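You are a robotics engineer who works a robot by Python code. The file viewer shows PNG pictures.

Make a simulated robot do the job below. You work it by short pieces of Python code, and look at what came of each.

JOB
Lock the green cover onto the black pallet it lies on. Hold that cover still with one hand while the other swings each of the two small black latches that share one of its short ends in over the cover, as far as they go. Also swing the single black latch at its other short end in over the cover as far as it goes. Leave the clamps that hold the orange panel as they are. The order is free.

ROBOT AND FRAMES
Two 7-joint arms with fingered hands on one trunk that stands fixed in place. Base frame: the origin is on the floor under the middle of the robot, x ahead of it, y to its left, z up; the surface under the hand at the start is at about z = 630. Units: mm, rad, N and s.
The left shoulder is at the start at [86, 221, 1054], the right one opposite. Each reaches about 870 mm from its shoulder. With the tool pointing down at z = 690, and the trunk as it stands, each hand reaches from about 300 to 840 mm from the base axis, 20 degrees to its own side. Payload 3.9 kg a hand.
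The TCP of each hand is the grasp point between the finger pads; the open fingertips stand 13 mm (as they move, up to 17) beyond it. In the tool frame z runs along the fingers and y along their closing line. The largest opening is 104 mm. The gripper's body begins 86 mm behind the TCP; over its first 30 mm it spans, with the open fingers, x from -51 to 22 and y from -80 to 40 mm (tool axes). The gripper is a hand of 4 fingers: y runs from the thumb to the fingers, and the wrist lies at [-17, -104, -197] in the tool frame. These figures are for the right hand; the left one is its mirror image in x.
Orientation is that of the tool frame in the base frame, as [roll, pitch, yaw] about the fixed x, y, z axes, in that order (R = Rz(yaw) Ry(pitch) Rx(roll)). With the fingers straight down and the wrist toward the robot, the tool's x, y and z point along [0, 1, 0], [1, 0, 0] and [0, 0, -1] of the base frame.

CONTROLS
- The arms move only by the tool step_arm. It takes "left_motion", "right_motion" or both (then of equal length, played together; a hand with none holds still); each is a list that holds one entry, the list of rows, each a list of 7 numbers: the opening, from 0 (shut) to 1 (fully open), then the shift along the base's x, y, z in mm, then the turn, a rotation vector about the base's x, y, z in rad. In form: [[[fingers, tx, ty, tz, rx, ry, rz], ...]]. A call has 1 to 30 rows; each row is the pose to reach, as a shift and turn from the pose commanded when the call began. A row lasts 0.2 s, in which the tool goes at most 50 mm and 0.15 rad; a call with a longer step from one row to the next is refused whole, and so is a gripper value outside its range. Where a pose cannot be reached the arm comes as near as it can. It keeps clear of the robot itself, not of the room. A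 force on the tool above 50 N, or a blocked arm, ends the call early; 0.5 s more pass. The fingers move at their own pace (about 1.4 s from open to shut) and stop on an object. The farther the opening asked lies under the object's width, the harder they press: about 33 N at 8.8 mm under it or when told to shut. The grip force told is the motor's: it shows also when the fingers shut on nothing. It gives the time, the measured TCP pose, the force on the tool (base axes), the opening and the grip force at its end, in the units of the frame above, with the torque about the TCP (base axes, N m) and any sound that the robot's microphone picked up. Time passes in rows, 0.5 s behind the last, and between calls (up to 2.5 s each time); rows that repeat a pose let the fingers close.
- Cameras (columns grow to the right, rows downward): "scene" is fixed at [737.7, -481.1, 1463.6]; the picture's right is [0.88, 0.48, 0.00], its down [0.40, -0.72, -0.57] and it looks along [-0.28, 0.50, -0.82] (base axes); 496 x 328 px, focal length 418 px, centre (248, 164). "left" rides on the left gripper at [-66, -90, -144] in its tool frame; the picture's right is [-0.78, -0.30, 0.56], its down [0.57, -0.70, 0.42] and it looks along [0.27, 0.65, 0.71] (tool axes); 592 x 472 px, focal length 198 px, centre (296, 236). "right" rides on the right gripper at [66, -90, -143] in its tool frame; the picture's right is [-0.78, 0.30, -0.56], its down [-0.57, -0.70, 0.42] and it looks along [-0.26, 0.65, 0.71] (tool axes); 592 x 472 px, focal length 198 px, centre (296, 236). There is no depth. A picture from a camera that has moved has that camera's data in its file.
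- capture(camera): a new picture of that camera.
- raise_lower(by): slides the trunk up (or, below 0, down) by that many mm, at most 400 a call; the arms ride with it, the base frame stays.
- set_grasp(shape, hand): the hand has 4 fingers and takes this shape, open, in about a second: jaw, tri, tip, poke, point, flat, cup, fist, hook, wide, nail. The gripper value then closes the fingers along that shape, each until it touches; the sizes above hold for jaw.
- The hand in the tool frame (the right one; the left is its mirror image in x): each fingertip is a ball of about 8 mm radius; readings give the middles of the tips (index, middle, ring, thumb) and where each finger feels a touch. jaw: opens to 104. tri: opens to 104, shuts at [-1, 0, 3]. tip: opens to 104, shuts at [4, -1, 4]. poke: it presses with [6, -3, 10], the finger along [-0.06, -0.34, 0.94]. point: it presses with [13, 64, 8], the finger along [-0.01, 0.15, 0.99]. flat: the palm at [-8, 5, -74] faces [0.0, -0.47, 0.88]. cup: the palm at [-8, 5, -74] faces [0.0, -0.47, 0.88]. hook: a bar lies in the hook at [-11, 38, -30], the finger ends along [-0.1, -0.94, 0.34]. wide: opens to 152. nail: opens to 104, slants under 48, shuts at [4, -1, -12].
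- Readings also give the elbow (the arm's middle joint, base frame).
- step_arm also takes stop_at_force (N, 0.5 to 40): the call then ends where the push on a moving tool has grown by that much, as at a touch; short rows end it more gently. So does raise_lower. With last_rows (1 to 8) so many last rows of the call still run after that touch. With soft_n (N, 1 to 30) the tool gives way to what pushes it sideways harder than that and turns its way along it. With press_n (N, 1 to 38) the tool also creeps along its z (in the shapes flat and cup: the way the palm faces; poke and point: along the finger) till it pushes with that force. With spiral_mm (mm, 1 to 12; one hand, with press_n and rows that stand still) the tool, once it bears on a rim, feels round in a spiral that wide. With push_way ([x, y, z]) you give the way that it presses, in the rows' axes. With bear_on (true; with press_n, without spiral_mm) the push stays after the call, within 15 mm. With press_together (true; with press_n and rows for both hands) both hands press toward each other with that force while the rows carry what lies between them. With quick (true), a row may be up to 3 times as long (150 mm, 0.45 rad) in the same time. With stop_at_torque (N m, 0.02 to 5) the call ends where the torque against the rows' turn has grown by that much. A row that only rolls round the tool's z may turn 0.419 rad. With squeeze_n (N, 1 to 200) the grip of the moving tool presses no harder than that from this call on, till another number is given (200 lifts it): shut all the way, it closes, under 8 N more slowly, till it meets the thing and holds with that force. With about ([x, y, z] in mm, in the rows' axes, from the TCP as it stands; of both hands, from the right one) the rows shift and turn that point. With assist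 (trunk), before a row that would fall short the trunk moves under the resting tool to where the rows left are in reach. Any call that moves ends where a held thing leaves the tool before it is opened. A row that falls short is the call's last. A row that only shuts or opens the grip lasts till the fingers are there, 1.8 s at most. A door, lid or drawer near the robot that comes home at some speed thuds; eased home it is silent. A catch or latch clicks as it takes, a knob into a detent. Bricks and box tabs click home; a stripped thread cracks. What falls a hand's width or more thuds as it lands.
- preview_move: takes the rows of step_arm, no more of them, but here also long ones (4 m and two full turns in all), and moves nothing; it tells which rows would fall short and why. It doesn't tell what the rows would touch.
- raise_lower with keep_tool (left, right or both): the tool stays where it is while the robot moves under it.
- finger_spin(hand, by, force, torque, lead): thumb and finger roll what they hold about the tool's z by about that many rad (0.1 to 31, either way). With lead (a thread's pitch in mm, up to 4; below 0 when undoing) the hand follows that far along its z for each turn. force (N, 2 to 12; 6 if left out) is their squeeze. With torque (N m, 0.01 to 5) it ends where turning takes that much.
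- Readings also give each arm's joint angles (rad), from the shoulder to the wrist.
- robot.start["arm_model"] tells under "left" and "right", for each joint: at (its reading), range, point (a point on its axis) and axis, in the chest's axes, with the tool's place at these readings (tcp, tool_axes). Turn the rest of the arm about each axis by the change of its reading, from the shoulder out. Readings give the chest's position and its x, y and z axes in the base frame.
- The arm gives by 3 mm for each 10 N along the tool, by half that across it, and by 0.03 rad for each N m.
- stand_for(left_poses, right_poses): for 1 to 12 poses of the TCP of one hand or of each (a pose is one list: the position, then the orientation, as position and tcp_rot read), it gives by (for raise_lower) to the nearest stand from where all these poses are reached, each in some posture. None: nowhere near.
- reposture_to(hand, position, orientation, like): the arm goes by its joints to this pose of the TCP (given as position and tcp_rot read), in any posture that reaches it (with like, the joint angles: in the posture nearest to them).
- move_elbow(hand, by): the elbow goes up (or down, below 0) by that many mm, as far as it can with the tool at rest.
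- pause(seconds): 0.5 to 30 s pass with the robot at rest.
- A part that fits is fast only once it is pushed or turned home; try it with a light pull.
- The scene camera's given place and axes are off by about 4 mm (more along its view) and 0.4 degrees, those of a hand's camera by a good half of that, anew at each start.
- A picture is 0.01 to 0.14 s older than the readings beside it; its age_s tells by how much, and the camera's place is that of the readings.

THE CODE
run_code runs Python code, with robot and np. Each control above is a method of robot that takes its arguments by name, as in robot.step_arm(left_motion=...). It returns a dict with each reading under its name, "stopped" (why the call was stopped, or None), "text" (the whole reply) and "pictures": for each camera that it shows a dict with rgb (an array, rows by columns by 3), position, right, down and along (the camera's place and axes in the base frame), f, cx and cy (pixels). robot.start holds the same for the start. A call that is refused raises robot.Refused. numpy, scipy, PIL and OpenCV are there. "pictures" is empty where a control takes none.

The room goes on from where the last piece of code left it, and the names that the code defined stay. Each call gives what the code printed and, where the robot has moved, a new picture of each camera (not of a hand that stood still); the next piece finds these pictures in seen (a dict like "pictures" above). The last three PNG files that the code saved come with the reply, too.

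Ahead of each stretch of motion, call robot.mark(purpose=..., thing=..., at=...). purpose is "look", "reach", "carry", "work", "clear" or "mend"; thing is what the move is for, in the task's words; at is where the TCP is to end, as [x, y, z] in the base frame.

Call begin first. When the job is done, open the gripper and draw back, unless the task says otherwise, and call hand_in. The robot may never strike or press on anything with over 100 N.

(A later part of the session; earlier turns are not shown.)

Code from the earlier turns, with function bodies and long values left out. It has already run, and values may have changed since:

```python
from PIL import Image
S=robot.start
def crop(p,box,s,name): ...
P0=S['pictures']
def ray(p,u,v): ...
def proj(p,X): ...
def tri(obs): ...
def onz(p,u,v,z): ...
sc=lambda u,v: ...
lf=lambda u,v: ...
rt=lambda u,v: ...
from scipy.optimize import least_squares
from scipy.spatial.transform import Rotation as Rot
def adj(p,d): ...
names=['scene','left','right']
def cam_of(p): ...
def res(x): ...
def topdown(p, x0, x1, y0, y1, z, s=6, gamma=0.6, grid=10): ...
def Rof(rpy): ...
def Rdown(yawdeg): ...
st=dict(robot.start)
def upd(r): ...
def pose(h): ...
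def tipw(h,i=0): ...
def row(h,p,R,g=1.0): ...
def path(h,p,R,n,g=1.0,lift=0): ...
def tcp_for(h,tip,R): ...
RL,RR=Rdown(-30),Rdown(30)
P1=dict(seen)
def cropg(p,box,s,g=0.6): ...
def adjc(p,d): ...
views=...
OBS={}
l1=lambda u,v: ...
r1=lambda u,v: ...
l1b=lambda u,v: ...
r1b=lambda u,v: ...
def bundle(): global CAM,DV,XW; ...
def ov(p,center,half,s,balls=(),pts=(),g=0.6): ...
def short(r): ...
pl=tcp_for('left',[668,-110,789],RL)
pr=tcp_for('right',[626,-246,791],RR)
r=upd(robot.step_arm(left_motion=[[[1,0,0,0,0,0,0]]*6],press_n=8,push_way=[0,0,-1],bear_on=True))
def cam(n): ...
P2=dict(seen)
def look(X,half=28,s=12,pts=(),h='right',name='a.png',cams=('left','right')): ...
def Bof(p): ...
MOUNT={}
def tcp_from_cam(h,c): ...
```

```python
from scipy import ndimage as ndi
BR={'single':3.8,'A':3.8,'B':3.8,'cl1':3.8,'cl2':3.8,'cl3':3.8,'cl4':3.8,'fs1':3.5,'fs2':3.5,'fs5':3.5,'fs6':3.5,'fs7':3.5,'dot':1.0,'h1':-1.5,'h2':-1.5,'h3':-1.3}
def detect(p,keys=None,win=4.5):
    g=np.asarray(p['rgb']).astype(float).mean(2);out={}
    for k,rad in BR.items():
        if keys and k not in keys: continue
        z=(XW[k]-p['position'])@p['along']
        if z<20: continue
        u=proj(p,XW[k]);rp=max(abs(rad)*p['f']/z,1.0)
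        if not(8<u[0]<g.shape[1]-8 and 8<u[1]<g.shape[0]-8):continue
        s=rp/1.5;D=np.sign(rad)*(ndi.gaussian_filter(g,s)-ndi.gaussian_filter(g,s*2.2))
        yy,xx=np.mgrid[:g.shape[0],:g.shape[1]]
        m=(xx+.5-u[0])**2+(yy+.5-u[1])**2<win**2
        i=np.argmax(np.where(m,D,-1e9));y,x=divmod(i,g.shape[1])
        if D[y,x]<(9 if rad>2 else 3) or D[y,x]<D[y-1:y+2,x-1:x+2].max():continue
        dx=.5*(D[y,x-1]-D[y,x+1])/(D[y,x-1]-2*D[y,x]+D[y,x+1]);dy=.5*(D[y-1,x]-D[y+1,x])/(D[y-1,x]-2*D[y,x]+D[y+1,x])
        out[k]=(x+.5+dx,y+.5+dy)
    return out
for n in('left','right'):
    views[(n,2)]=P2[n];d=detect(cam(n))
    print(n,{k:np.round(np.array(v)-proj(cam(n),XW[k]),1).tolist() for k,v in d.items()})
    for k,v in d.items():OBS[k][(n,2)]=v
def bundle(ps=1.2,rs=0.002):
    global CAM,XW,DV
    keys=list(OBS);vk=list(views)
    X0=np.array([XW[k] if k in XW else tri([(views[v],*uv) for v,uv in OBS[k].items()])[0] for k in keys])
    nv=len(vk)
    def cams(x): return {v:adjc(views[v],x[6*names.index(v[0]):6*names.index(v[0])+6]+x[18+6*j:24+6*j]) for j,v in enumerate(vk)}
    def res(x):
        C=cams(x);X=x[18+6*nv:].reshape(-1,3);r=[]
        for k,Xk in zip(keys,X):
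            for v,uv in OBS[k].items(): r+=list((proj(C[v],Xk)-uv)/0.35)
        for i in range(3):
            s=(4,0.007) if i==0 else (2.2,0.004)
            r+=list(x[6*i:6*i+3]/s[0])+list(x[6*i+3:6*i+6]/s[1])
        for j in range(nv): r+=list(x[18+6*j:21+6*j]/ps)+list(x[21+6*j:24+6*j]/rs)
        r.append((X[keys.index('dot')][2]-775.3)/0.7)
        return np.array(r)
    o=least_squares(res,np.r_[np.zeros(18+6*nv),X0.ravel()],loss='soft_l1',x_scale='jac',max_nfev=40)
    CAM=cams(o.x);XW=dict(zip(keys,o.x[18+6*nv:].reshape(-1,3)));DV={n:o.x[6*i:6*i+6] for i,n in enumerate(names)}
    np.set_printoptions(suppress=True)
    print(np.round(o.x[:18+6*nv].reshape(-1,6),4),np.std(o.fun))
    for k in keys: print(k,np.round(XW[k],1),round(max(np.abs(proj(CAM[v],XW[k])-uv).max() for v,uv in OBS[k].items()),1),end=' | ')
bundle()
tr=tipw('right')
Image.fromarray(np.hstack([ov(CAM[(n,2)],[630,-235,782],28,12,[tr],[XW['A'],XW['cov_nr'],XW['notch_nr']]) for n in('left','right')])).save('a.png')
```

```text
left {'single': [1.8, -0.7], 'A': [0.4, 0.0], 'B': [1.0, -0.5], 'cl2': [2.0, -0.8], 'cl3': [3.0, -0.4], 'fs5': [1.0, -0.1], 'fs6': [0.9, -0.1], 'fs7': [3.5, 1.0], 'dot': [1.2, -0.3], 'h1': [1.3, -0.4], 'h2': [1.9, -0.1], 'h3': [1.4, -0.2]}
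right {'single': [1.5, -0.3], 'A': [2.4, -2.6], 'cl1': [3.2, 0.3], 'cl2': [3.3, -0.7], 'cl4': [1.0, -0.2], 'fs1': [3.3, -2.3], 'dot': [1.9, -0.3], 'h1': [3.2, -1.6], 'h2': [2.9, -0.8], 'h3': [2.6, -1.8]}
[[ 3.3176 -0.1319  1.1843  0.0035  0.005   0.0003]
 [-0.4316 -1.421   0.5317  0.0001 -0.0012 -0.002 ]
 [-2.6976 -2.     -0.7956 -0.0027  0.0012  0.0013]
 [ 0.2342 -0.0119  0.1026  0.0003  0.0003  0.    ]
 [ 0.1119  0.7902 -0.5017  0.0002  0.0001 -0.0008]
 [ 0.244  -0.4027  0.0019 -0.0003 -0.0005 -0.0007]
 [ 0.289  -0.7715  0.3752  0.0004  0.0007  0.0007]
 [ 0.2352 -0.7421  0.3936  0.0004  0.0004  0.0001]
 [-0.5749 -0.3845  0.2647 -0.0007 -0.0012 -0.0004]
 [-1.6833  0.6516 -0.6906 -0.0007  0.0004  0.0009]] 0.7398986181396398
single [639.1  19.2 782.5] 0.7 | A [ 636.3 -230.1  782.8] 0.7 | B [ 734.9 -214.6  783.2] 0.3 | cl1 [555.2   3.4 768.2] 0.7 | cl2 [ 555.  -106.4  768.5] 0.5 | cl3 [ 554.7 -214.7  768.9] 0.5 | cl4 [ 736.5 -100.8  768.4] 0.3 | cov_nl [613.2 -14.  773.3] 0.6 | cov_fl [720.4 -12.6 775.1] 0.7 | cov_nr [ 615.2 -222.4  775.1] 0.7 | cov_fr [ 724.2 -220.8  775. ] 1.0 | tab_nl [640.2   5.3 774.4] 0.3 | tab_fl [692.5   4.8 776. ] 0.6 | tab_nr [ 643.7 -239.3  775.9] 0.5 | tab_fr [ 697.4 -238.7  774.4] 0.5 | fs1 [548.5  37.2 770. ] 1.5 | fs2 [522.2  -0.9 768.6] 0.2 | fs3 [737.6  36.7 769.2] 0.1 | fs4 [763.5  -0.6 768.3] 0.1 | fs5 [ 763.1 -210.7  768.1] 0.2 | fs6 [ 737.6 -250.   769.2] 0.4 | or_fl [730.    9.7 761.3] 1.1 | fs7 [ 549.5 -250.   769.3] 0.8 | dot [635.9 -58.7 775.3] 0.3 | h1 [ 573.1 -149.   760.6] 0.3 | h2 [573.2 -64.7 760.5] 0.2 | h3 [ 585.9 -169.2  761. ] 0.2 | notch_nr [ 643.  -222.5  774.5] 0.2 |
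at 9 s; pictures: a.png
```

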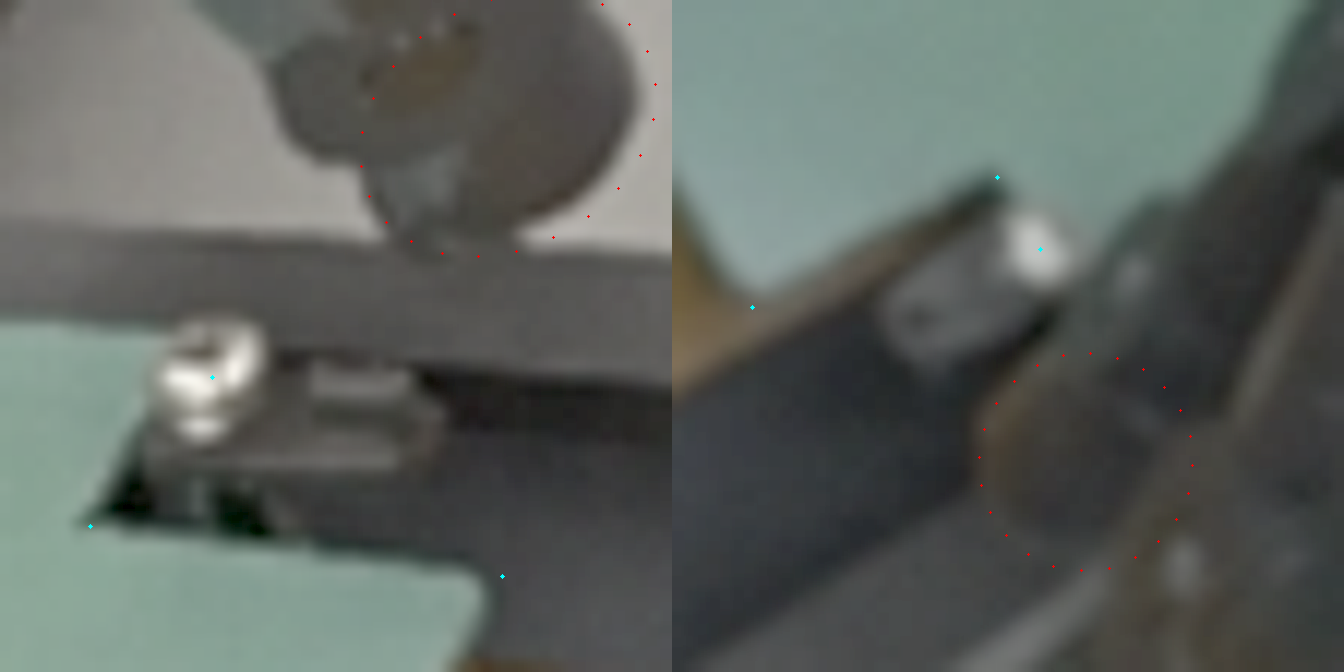

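```python
def boxof(p,center,half):
    c=proj(p,center);return int(c[0]-half),int(c[1]-half)
bl=boxof(CAM[('left',2)],[630,-235,782],28);br=boxof(CAM[('right',2)],[630,-235,782],28)
L2=lambda u,v:(CAM[('left',2)],bl[0]+u/12,bl[1]+v/12);R2=lambda u,v:(CAM[('right',2)],br[0]+(u-672)/12,br[1]+v/12)
print('tip',tri([L2(443,413),R2(897,338)]))
print('ridge out',tri([L2(412,380),R2(925,305)]))
for nm,uv,z in(('ridge in',(312,378),782),('ridge out',(412,382),782),('plate tip',(443,413),778.5),('side top',(400,452),778.5),('side bot',(400,472),775.5),('side top',(200,450),778.5)):print(nm,np.round(onz(*L2(*uv),z),1))
# tip in camera frame
TC={}
reads={'right':{0:(S['right_position'],S['right_tcp_rot']),1:([628.1,-252.0,821.8],[3.14,-0.002,2.097]),2:([628.25,-251.4,792.8],[3.139,-0.001,2.095])},
'left':{0:(S['left_position'],S['left_tcp_rot']),1:([671.0,-99.3,813.0],[-3.14,-0.005,1.049]),2:([671.1,-105.0,786.2],[3.131,0.007,1.049])}}
for h in('left','right'):
    T=[]
    for i,(p,e) in reads[h].items():
        c=CAM[(h,i)];t=np.array(p)+Rof(e).apply([6.8,-0.2,2.8] if h=='right' else [-7.2,0.9,2.9]);T.append(Bof(c).T@(t-c['position']))
    print(h,np.round(T,1));TC[h]=np.mean(T,0)
for h in('left','right'):
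    c=CAM[(h,2)];print(h,np.round(c['position']+Bof(c)@TC[h],1))
```

```text
tip (array([ 621.57526883, -230.40299967,  780.68107359]), [array([0.2, 0.1]), array([ 0.2, -0. ])])
ridge out (array([ 622.63437988, -229.48902435,  784.81853318]), [array([0.3, 0.2]), array([ 0.3, -0.1])])
ridge in [ 630.3 -231.4  782. ]
ridge out [ 624.1 -231.7  782. ]
plate tip [ 622.6 -232.2  778.5]
side top [ 623.9 -228.8  778.5]
side bot [ 624.4 -229.4  775.5]
side top [ 636.5 -227.2  778.5]
left [[  8.4  34.3 179.1]
 [  8.9  32.6 178.7]
 [ 10.2  32.4 178.7]]
right [[ -5.6  34.5 179. ]
 [ -5.6  34.1 180. ]
 [ -6.3  34.1 179. ]]
left [ 668.8 -110.6  783.5]
right [ 625.2 -245.9  790. ]
at 9 s; pictures: none, as the robot has not moved
```

```python
def locate(n,keys=None):
    c=cam(n);d=detect(c,keys)
    def res(x):
        q=adjc(c,x);r=[]
        for k,uv in d.items():r+=list((proj(q,XW[k])-uv)/0.35)
        return np.r_[r,x[:3]/1.2,x[3:]/0.002]
    o=least_squares(res,np.zeros(6),loss='cauchy',x_scale=[1,1,1,.002,.002,.002],f_scale=2);q=adjc(c,o.x)
    e={k:round(float(np.abs(proj(q,XW[k])-uv).max()),1) for k,uv in d.items()}
    t=q['position']+Bof(q)@TC[n] if n in TC else None
    print(n,'corr',np.round(o.x[:3],1),'tip',None if t is None else np.round(t,1),e)
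    return q,t
def arc(c,R,a0,a1,z,step=1.5):
    n=int(np.ceil(abs(np.radians(a1-a0))*R/step))
    return [np.array([c[0]+R*np.cos(a),c[1]+R*np.sin(a),z]) for a in np.radians(np.linspace(a0,a1,n+1))]
def rows_from(t0,pts): return [[1.0,*map(float,np.array(p)-t0),0.,0.,0.] for p in pts]
t0=np.array([625.2,-245.9,790.0]);cA=XW['A'][:2]
pts=[[625.4,-244.8,787.3],[625.7,-243.3,785.6],[626,-241.7,785.3]]+arc(cA,14.3,225,112,785.3)
print(len(pts))
robot.mark(purpose='work',thing='near small black latch',at=[float(x) for x in tcp_for('right',pts[-1],RR)])
r=upd(robot.step_arm(right_motion=[rows_from(t0,pts)],stop_at_force=6));short(r)
```

```text
23
stopped: None
time_s: 14.2
left_position: [670.6, -104.7, 786.0]
left_tcp_rot: [3.134, 0.007, 1.048]
left_wrist_force: [0.6, -0.1, 7.6]
left_still pressing with: 8
left_ft_torque: [-0.08, -0.01, -0.03]
left_fingertips: [[-6.7, 0.4, 2.7], [11.2, -2.7, -44.9], [30.3, -6.8, -53.8], [-6.6, -3.8, -40.6]]
left_touch: [[-11.2, 3.6, 10.9], -, -, -]
right_position: [632.9, -223.1, 791.1]
right_tcp_rot: [3.138, 0.0, 2.095]
right_wrist_force: [-0.1, 0.5, 0.2]
right_ft_torque: [0.02, 0.0, 0.01]
right_fingertips: [[6.8, -0.2, 2.8], [-11.2, -3.4, -44.9], [-30.1, -7.6, -54.4], [6.5, -4.0, -39.9]]
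right_touch: [[2.8, 6.0, 7.5], -, -, -]
tipL [ 667.6 -110.7  783.4] tipR [ 629.3 -217.3  788.3]
at 14 s; pictures: scene, right
```

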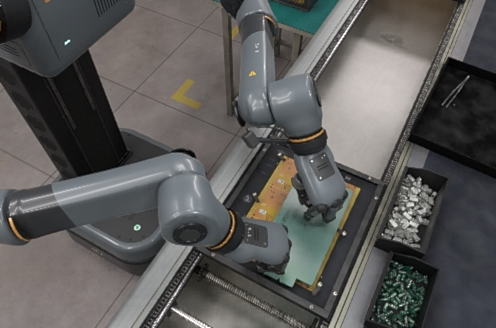

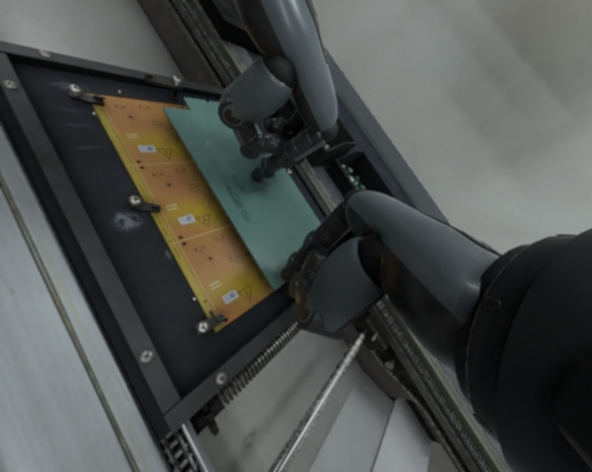

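```python
seen=dict(seen)
def grab(*ns):
    for n in ns: seen[n]=robot.capture(camera=n)['pictures'][n]
grab('left')
ql,_=locate('left');qr,tr=locate('right',['cl1','cl2','cl3','fs2','fs7','h1','h2','h3','dot','single'])
Image.fromarray(np.hstack([ov(q,[632,-222,782],28,12,[tr],[XW['A']]) for q in(ql,qr)])).save('a.png')
```

```text
left corr [-0.7 -0.4  0.3] tip [ 668.3 -110.2  783.3] {'single': 0.1, 'B': 0.1, 'cl2': 0.4, 'cl3': 0.2, 'fs5': 0.1, 'fs6': 0.1, 'fs7': 0.8, 'dot': 0.2, 'h1': 0.2, 'h2': 0.0, 'h3': 0.2}
right corr [ 1.2 -0.   0.1] tip [ 630.4 -216.9  787.5] {'single': 0.4, 'cl1': 0.5, 'cl2': 0.3, 'cl3': 0.1, 'fs2': 0.4, 'fs7': 0.3, 'dot': 0.1, 'h1': 0.2, 'h2': 0.2, 'h3': 0.1}
at 14 s; pictures: a.png
```

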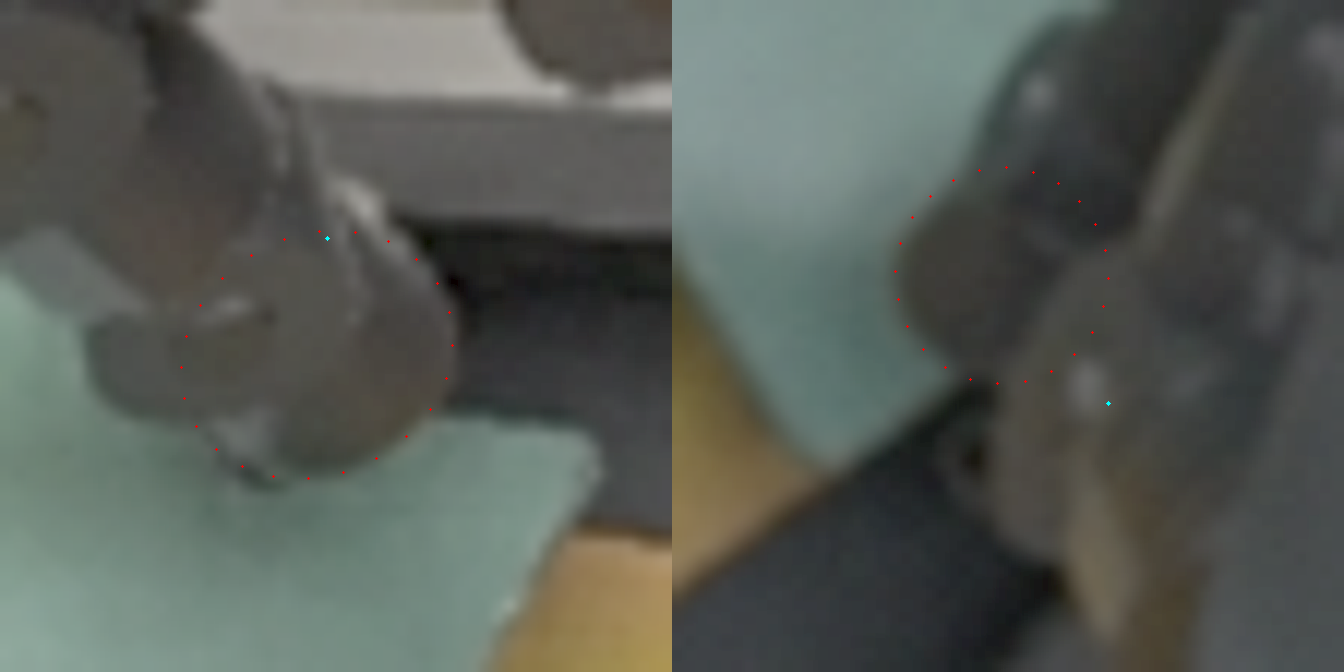

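```python
t0=np.array([630.2,-217.0,787.7])
a=arc(cA,13.6,111,50,785.6,step=1.0)
a[0][2]=786.3
print(len(a))
robot.mark(purpose='work',thing='near small black latch',at=[float(x) for x in tcp_for('right',a[-1],RR)])
r=upd(robot.step_arm(right_motion=[rows_from(t0,a)],stop_at_force=3.5));short(r)
def touchw(h):
    p,R=pose(h);t=st.get(h+'_touch');return t
print(r.get('right_touch'))
```

```text
16
stopped: stopped in row 3 (right hand): the force on the tool changed by as much as was asked; the commanded pose now lies on the row's line, as far along as the tool got
time_s: 15.3
left_position: [670.1, -104.0, 786.2]
left_tcp_rot: [3.133, 0.007, 1.049]
left_wrist_force: [0.8, 1.0, 9.1]
left_still pressing with: 8
left_ft_torque: [-0.06, 0.02, -0.01]
left_fingertips: [[-6.7, 0.4, 2.7], [11.2, -2.7, -44.9], [30.3, -6.8, -53.8], [-6.6, -3.8, -40.6]]
left_touch: [[-11.2, 3.0, 10.9], -, -, -]
right_position: [635.9, -223.8, 789.7]
right_tcp_rot: [3.137, -0.001, 2.097]
right_wrist_force: [-1.7, 1.6, 3.3]
right_ft_torque: [0.02, 0.01, 0.03]
right_fingertips: [[6.8, -0.2, 2.8], [-11.2, -3.4, -44.9], [-30.1, -7.6, -54.4], [6.5, -4.0, -39.9]]
right_touch: [[2.2, 4.4, 10.0], -, -, -]
stopped in row 3 (right hand): the force on the tool changed by as much as was asked; the commanded pose now lies on the row's line, as far along as the tool got
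tipL [ 667.1 -110.   783.6] tipR [ 632.3 -218.   786.9]
[[2.2, 4.4, 10.0], None, None, None]
at 15 s; pictures: scene
```

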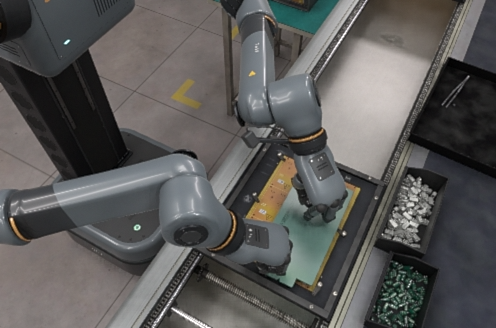

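```python
seen=dict(seen);grab('left','right')
RK=['cl1','cl2','cl3','fs2','fs7','h1','h2','h3','dot','single']
ql,_=locate('left');qr,tr=locate('right',RK)
Image.fromarray(np.hstack([ov(q,[634,-222,782],28,12,[tr],[XW['A']]) for q in(ql,qr)])).save('a.png')
Image.fromarray(ov(adjc(seen['scene'],DV['scene']),[634,-222,782],28,12,[tr],[XW['A']])).save('b.png')
```

```text
left corr [ 0.1  0.1 -0.3] tip [ 668.2 -110.1  783.2] {'single': 0.2, 'A': 1.9, 'B': 0.2, 'cl2': 0.5, 'cl3': 0.1, 'fs5': 0.2, 'fs6': 0.2, 'fs7': 0.8, 'dot': 0.1, 'h1': 0.3, 'h2': 0.1, 'h3': 0.3}
right corr [ 0.4 -0.5 -0. ] tip [ 633.  -217.2  786.8] {'single': 0.3, 'cl1': 0.6, 'cl2': 0.3, 'cl3': 0.2, 'fs7': 0.4, 'dot': 0.1, 'h1': 0.3, 'h2': 0.2, 'h3': 0.2}
at 15 s; pictures: a.png, b.png
```

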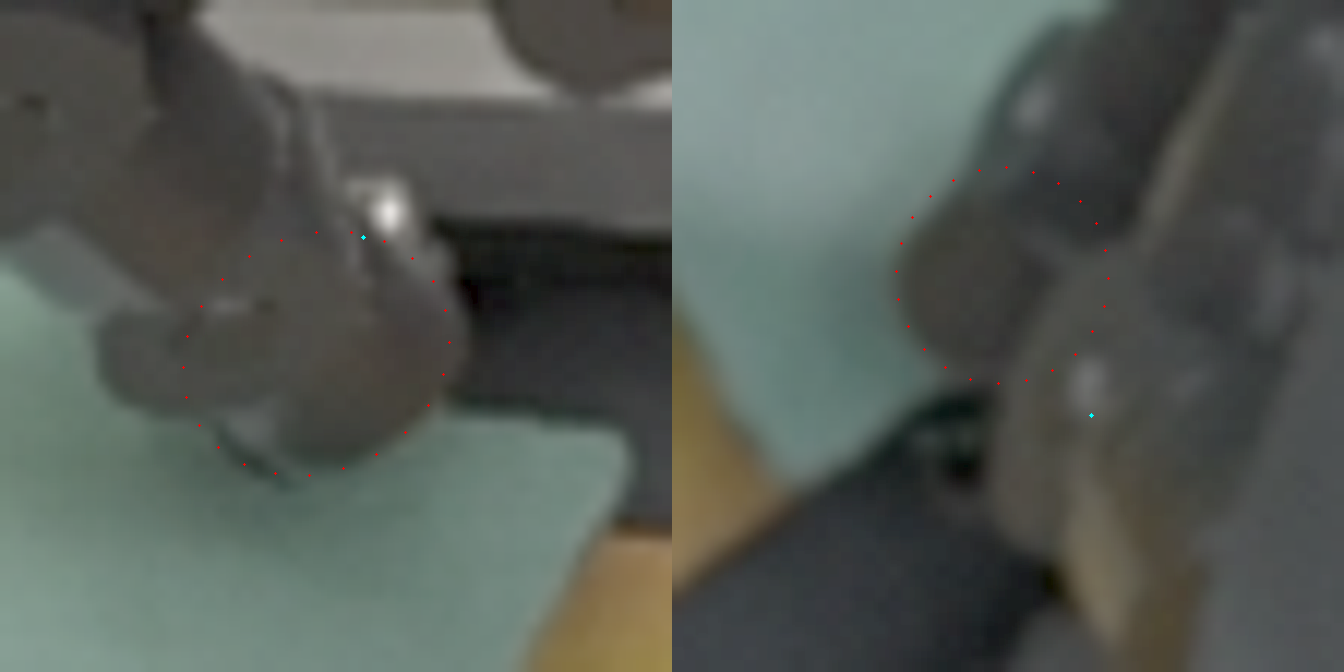

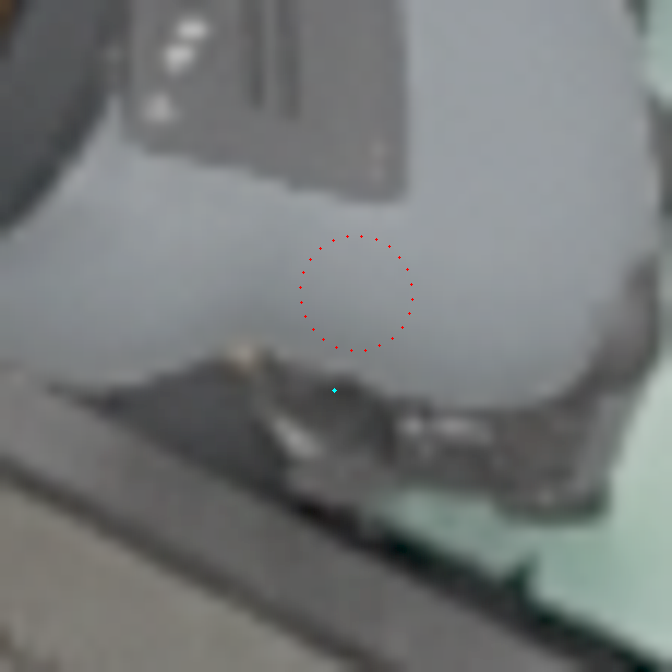

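```python
t0=np.array([632.8,-217.4,786.6])
a=arc(cA,13.2,104,50,787.4,step=0.7)
print(len(a))
robot.mark(purpose='work',thing='near small black latch',at=[float(x) for x in tcp_for('right',a[-1],RR)])
r=upd(robot.step_arm(right_motion=[rows_from(t0,a)],stop_at_force=4));short(r)
def touchw(h):
    p,R=pose(h);t=r.get(h+'_touch')
    return None if not t or t[0] is None else np.round(p+R.apply(t[0]),1)
print(touchw('right'))
grab('left','right')
ql,_=locate('left');qr,tr=locate('right',RK)
Image.fromarray(np.hstack([ov(q,[634,-222,782],28,12,[tr],[XW['A']]) for q in(ql,qr)])).save('a.png')
```

```text
19
stopped: stopped in row 8 (right hand): the force on the tool changed by as much as was asked; the commanded pose now lies on the row's line, as far along as the tool got
time_s: 17.4
left_position: [669.8, -103.8, 786.1]
left_tcp_rot: [3.133, 0.007, 1.049]
left_wrist_force: [0.7, 1.7, 7.6]
left_still pressing with: 8
left_ft_torque: [-0.08, 0.01, 0.02]
left_fingertips: [[-6.7, 0.4, 2.7], [11.2, -2.7, -44.9], [30.3, -6.8, -53.8], [-6.6, -3.8, -40.6]]
left_touch: [[-10.8, 3.5, 11.0], -, -, -]
right_position: [637.0, -223.3, 790.7]
right_tcp_rot: [3.139, -0.001, 2.097]
right_wrist_force: [-2.5, 0.7, 2.0]
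right_ft_torque: [0.02, 0.05, 0.03]
right_fingertips: [[6.8, -0.2, 2.8], [-11.2, -3.4, -44.9], [-30.1, -7.6, -54.4], [6.0, -4.5, -40.2]]
right_touch: [[2.8, 4.1, 9.0], -, -, -]
stopped in row 8 (right hand): the force on the tool changed by as much as was asked; the commanded pose now lies on the row's line, as far along as the tool got
tipL [ 666.8 -109.8  783.5] tipR [ 633.4 -217.5  787.9]
[ 639.2 -218.8  781.7]
left corr [ 0.   0.1 -0.4] tip [ 667.9 -109.9  783.2] {'single': 0.2, 'A': 1.6, 'B': 0.2, 'cl2': 0.3, 'cl3': 0.2, 'fs5': 0.2, 'fs6': 0.2, 'fs7': 1.2, 'dot': 0.1, 'h1': 0.3, 'h2': 0.2, 'h3': 0.2}
right corr [-0.3  0.5 -0.5] tip [ 633.7 -216.6  786.8] {'single': 0.1, 'cl1': 0.2, 'cl2': 0.2, 'cl3': 0.2, 'fs7': 0.4, 'dot': 0.2, 'h1': 0.3, 'h2': 0.2, 'h3': 0.1}
at 17 s; pictures: scene, a.png
```

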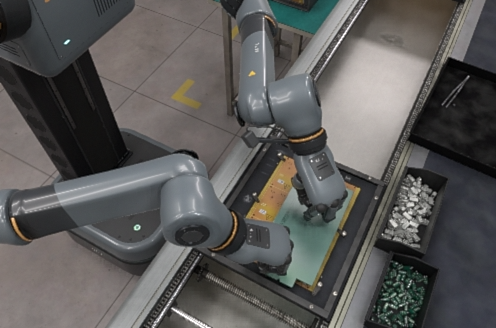

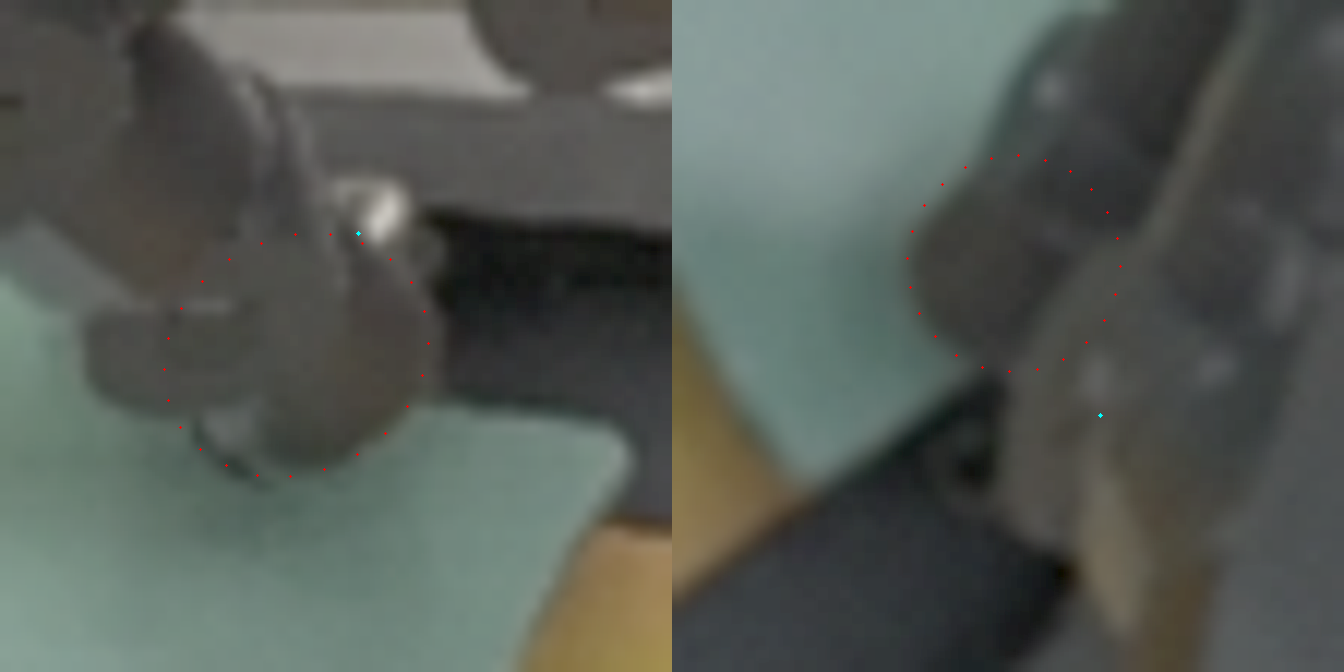

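```python
r=upd(robot.pause(seconds=0.8));short(r);print(touchw('right'))
```

```text
stopped: None
time_s: 18.1
left_position: [670.6, -101.9, 785.2]
left_tcp_rot: [3.133, 0.006, 1.047]
left_wrist_force: [-0.6, 2.1, 9.7]
left_mean force: [-0.59, 1.63, 8.4]
left_still pressing with: 8
left_ft_torque: [-0.06, 0.03, -0.04]
left_fingertips: [[-7.7, 1.1, 2.1], [11.2, -2.7, -44.9], [30.3, -6.8, -53.8], [-6.6, -3.8, -40.6]]
left_touch: [[-10.5, 4.0, 11.1], -, -, -]
right_position: [637.0, -223.3, 790.7]
right_tcp_rot: [3.139, -0.001, 2.097]
right_wrist_force: [-1.9, 1.0, 2.8]
right_mean force: [-1.96, 0.63, 1.99]
right_ft_torque: [0.0, 0.03, -0.03]
right_fingertips: [[6.8, -0.2, 2.8], [-11.2, -3.4, -44.9], [-30.1, -7.6, -54.4], [6.0, -4.5, -40.2]]
right_touch: [[2.8, 3.0, 10.3], -, -, -]
tipL [ 667.7 -109.1  783.2] tipR [ 633.4 -217.5  787.9]
[ 638.2 -219.3  780.4]
at 18 s; pictures: scene
```

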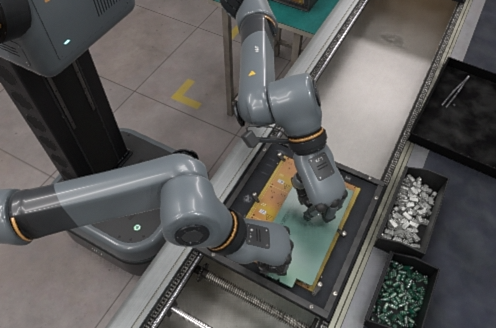

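```python
from scipy.interpolate import CubicSpline
def spline(ps,n):
    ps=np.array(ps,float);d=np.r_[0,np.cumsum(np.linalg.norm(np.diff(ps,axis=0),axis=1)**0.6)];d/=d[-1]
    from scipy.interpolate import PchipInterpolator
    c=PchipInterpolator(d,ps);t=np.arange(1,n+1)/n;s=0.5*t+0.5*t*t*(3-2*t)
    return list(c(s))
cB=XW['B'][:2]
t0=np.array([633.8,-217.2,787.5])
pts=spline([t0,[631.5,-216.5,798],[650,-219,809],[728,-231,808],[746,-232.5,793]],9)
print(np.round(pts,1))
robot.mark(purpose='reach',thing='far small black latch',at=[float(x) for x in tcp_for('right',pts[-1],RR)])
r=upd(robot.step_arm(right_motion=[rows_from(t0,pts)]));short(r)
```

```text
[[ 631.7 -216.6  793.6]
 [ 632.6 -216.6  800.7]
 [ 644.8 -218.3  808.2]
 [ 663.4 -221.1  809. ]
 [ 690.8 -225.6  808.8]
 [ 716.6 -229.6  808.4]
 [ 732.3 -231.4  807. ]
 [ 741.3 -232.3  799.8]
 [ 746.  -232.5  793. ]]
stopped: None
time_s: 20.4
left_position: [670.5, -102.4, 785.5]
left_tcp_rot: [3.135, 0.006, 1.047]
left_wrist_force: [-0.8, -0.1, 8.8]
left_still pressing with: 8
left_ft_torque: [-0.11, 0.02, -0.02]
left_fingertips: [[-6.2, 2.5, 4.4], [11.2, -2.7, -44.9], [30.3, -6.8, -53.8], [-6.6, -3.8, -40.6]]
left_touch: [[-10.8, 4.5, 12.3], -, -, -]
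right_position: [750.6, -238.6, 793.7]
right_tcp_rot: [3.139, -0.001, 2.097]
right_wrist_force: [0.4, 0.2, 0.0]
right_ft_torque: [0.0, -0.02, -0.01]
right_fingertips: [[6.8, -0.2, 2.8], [-11.2, -3.4, -44.9], [-30.1, -7.6, -54.4], [6.0, -4.5, -40.2]]
tipL [ 669.6 -109.1  781.2] tipR [ 747.  -232.8  790.9]
at 20 s; pictures: scene, right
```

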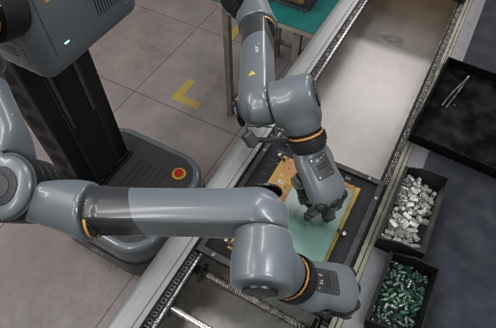

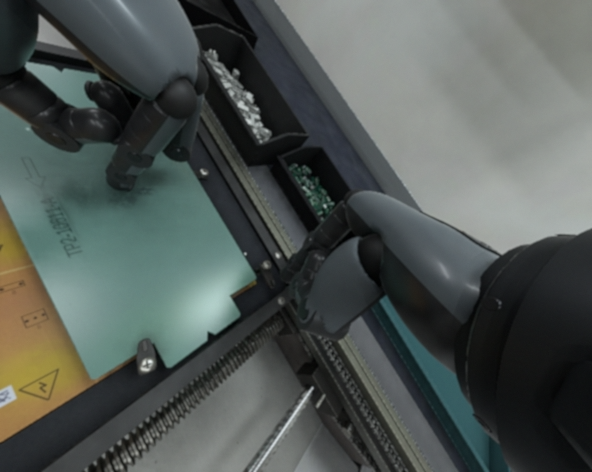

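```python
seen=dict(seen);grab('left','right')
ql,_=locate('left');qr,tr=locate('right')
Image.fromarray(np.vstack([np.hstack([ov(q,[738,-226,782],28,12,[tr],[XW['B']]) for q in(ql,qr)]),np.hstack([ov(q,[638,-225,780],28,12,[],[XW['A'],XW['cov_nr'],XW['tab_nr']]) for q in(ql,qr)])])).save('a.png')
Image.fromarray(np.hstack([topdown(q,610,660,-250,-205,779.5,s=12,grid=5) for q in(ql,qr)])).save('b.png')
Image.fromarray(np.hstack([topdown(q,710,760,-250,-200,779.5,s=12,grid=5) for q in(ql,qr)])).save('c.png')
```

```text
left corr [-0.8 -0.5 -0.9] tip [ 667.4 -110.1  783.6] {'single': 0.3, 'A': 0.2, 'B': 0.3, 'cl2': 0.2, 'cl3': 0.3, 'fs5': 0.1, 'fs6': 0.3, 'fs7': 0.7, 'dot': 0.1, 'h1': 0.5, 'h2': 0.1, 'h3': 0.5}
right corr [-0.6 -0.5 -1.8] tip [ 746.1 -232.2  791.5] {'A': 0.1, 'B': 0.1, 'cl4': 0.4, 'fs5': 0.4, 'fs6': 0.3}
at 20 s; pictures: a.png, b.png, c.png
```

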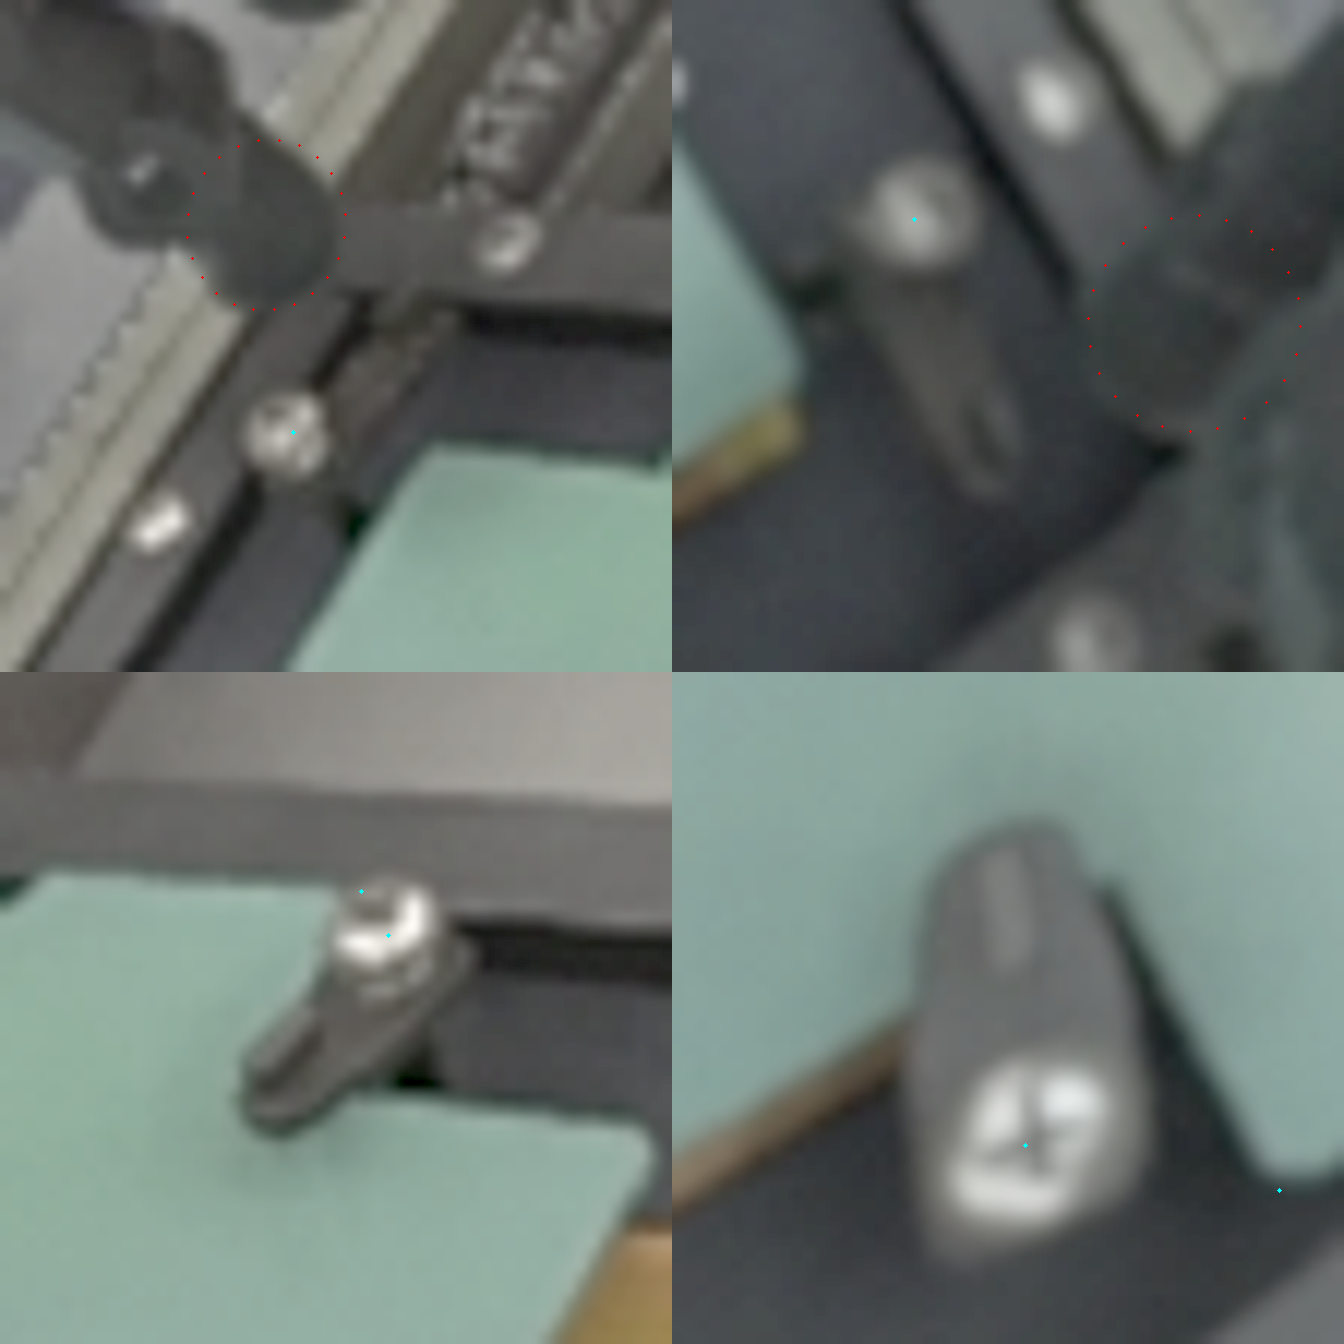

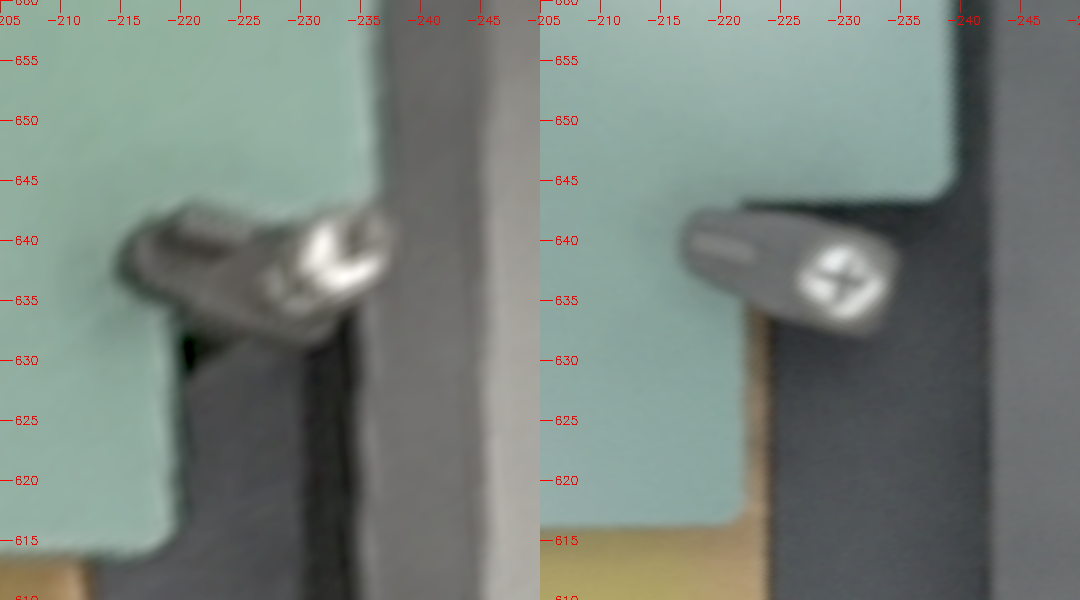

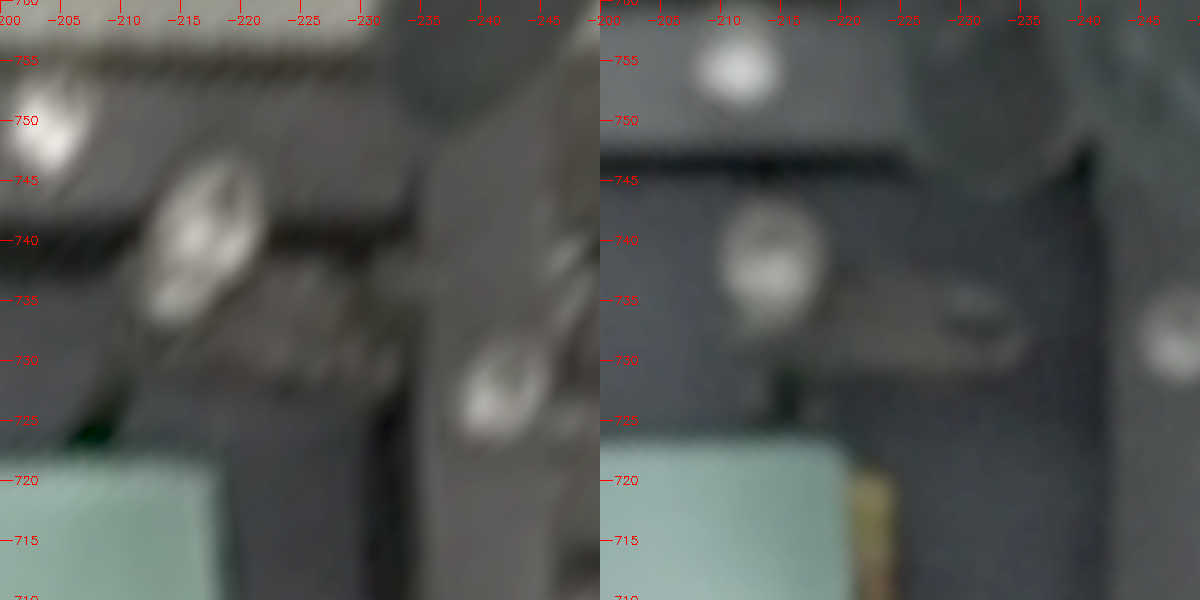

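```python
t0=np.array([746.3,-232.4,791.3])
pts=[[745.2,-232.3,788.2],[743.8,-232.1,786.0]]+arc(cB,18.6,293,160,785.5,step=1.62)
print(len(pts))
robot.mark(purpose='work',thing='far small black latch',at=[float(x) for x in tcp_for('right',[cB[0]-18.6,cB[1],785.5],RR)])
r=upd(robot.step_arm(right_motion=[rows_from(t0,pts)],stop_at_force=4));short(r);print(touchw('right'))
grab('left','right')
ql,_=locate('left');qr,tr=locate('right')
Image.fromarray(np.hstack([ov(q,[725,-218,782],28,12,[tr],[XW['B']]) for q in(ql,qr)])).save('a.png')
Image.fromarray(np.hstack([topdown(q,700,750,-240,-190,779.5,s=12,grid=5) for q in(ql,qr)])).save('c.png')
```

```text
30
stopped: stopped in row 26 (right hand): the force on the tool changed by as much as was asked; the commanded pose now lies on the row's line, as far along as the tool got
time_s: 26.1
left_position: [669.2, -102.8, 786.8]
left_tcp_rot: [3.135, 0.006, 1.047]
left_wrist_force: [-1.4, 1.5, 7.7]
left_still pressing with: 8
left_ft_torque: [-0.11, 0.03, -0.03]
left_fingertips: [[-6.2, 2.5, 4.4], [11.2, -2.7, -44.9], [30.3, -6.8, -53.8], [-6.8, -2.8, -39.6]]
left_touch: [[-10.9, 6.4, 12.0], -, -, -]
right_position: [721.2, -223.2, 787.5]
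right_tcp_rot: [3.139, -0.001, 2.097]
right_wrist_force: [-0.5, -1.1, 1.3]
right_ft_torque: [0.01, 0.02, -0.01]
right_fingertips: [[7.3, -0.8, 2.6], [-11.2, -3.4, -44.9], [-30.1, -7.6, -54.4], [6.0, -4.5, -40.2]]
right_touch: [[11.2, 5.0, 5.6], -, -, -]
stopped in row 26 (right hand): the force on the tool changed by as much as was asked; the commanded pose now lies on the row's line, as far along as the tool got
tipL [ 668.3 -109.5  782.5] tipR [ 716.8 -217.3  784.9]
[ 719.9 -211.   781.9]
left corr [-0.9 -0.5 -0.8] tip [ 667.4 -110.2  783.6] {'single': 0.3, 'A': 0.2, 'cl2': 0.1, 'cl3': 0.1, 'fs5': 0.2, 'fs6': 0.3, 'fs7': 0.7, 'dot': 0.1, 'h1': 0.6, 'h2': 0.1, 'h3': 0.5}
right corr [-0.1  0.5  0.7] tip [ 717.1 -218.5  786. ] {'A': 0.3, 'cl4': 0.6, 'dot': 0.1, 'h1': 0.0, 'h3': 0.4}
at 26 s; pictures: scene, right, a.png, c.png
```

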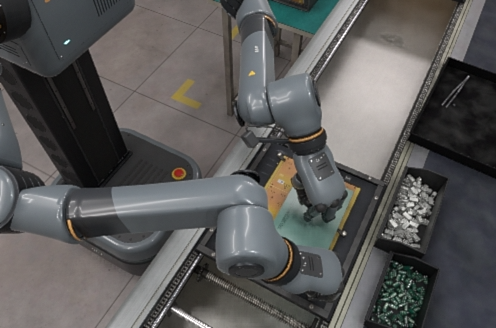

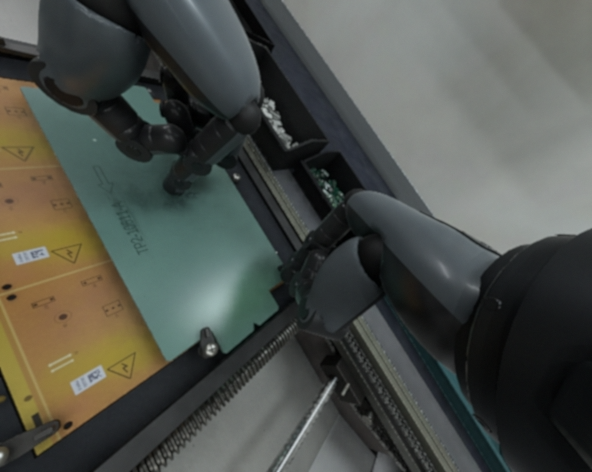

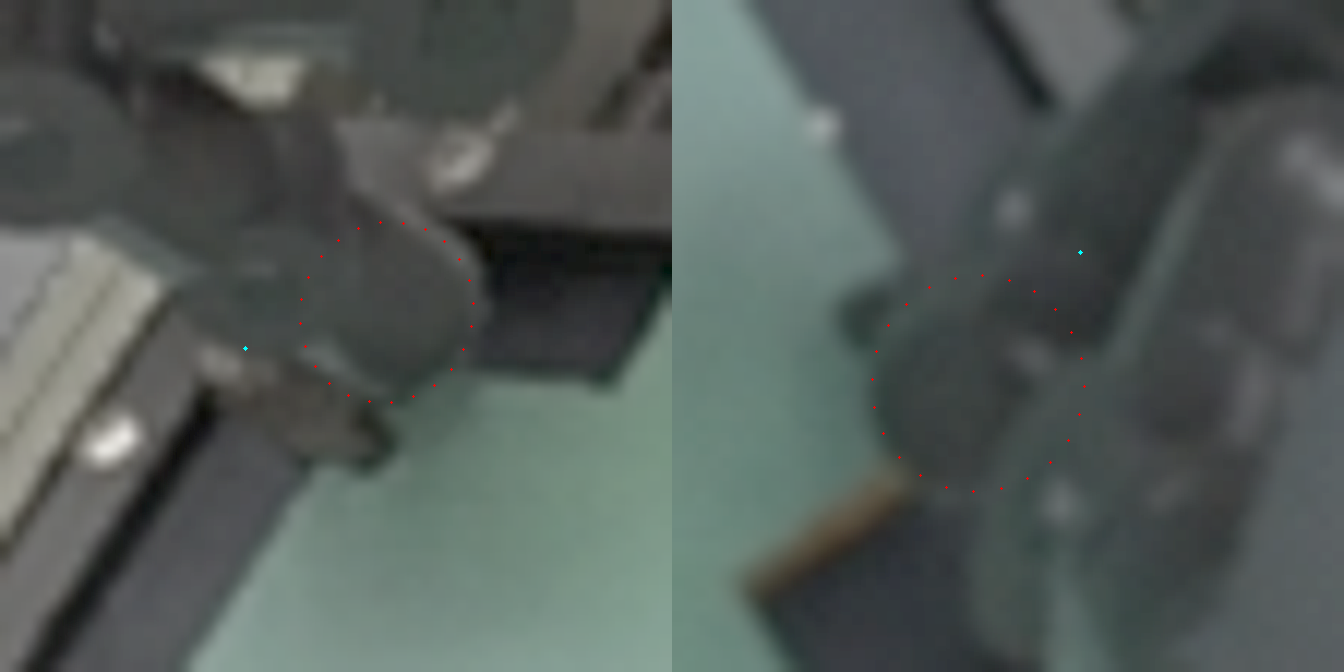

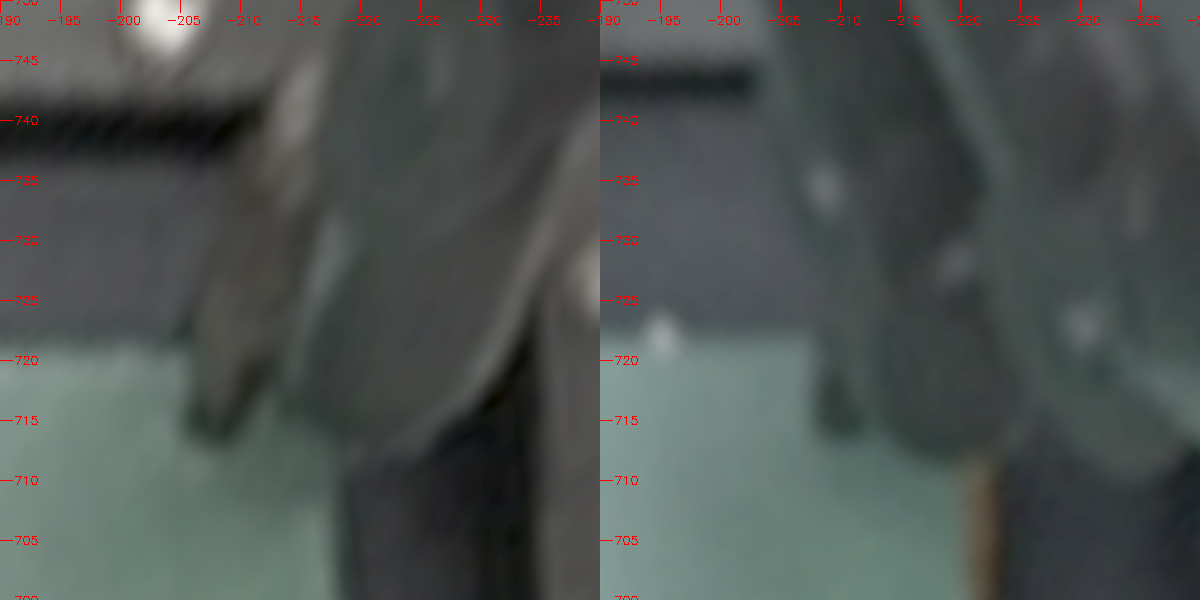

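```python
qlb,qrb=ql,qr
t0=np.array([717.0,-218.0,785.5])
a=arc(cB,18.0,188,166,785.5,step=0.7);print(len(a))
robot.mark(purpose='work',thing='far small black latch',at=[float(x) for x in tcp_for('right',a[2],RR)])
r=upd(robot.step_arm(right_motion=[rows_from(t0,a)],stop_at_force=7));short(r);print(touchw('right'))
seen=dict(seen);grab('left','right')
ql,_=locate('left');qr,tr=locate('right')
Image.fromarray(np.hstack([topdown(q,700,750,-230,-200,779.5,s=12,grid=5) for q in(qlb,ql,qrb,qr)])).save('c.png')
```

```text
11
stopped: stopped in row 10 (right hand): the force on the tool changed by as much as was asked; the commanded pose now lies on the row's line, as far along as the tool got
time_s: 28.7
left_position: [669.1, -102.8, 786.8]
left_tcp_rot: [3.135, 0.006, 1.05]
left_wrist_force: [-0.3, 1.3, 7.2]
left_still pressing with: 8
left_ft_torque: [-0.08, 0.02, -0.03]
left_fingertips: [[-6.2, 2.5, 4.4], [11.2, -2.7, -44.9], [30.3, -6.8, -53.8], [-6.8, -2.8, -39.6]]
left_touch: [[-11.2, 6.6, 12.6], -, -, -]
right_position: [720.4, -224.3, 789.8]
right_tcp_rot: [3.139, 0.003, 2.094]
right_wrist_force: [-1.3, -4.0, 1.9]
right_ft_torque: [-0.01, -0.01, 0.01]
right_fingertips: [[7.3, -0.8, 2.6], [-11.2, -3.4, -44.9], [-30.1, -7.6, -54.4], [6.0, -4.5, -40.2]]
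right_touch: [[12.1, 4.9, 5.1], -, -, -]
stopped in row 10 (right hand): the force on the tool changed by as much as was asked; the commanded pose now lies on the row's line, as far along as the tool got
tipL [ 668.2 -109.5  782.5] tipR [ 716.1 -218.4  787.2]
[ 718.6 -211.4  784.7]
left corr [-0.9 -0.6 -0.9] tip [ 667.4 -110.2  783.6] {'single': 0.6, 'A': 0.2, 'B': 1.4, 'cl2': 0.1, 'cl3': 0.2, 'fs5': 0.2, 'fs6': 0.3, 'fs7': 0.7, 'dot': 0.1, 'h1': 0.5, 'h2': 0.4, 'h3': 0.4}
right corr [ 0.6 -0.1 -0.5] tip [ 715.6 -218.3  786.4] {'A': 0.3, 'cl4': 0.6, 'dot': 0.2, 'h1': 0.1, 'h3': 0.2}
at 29 s; pictures: scene, c.png
```

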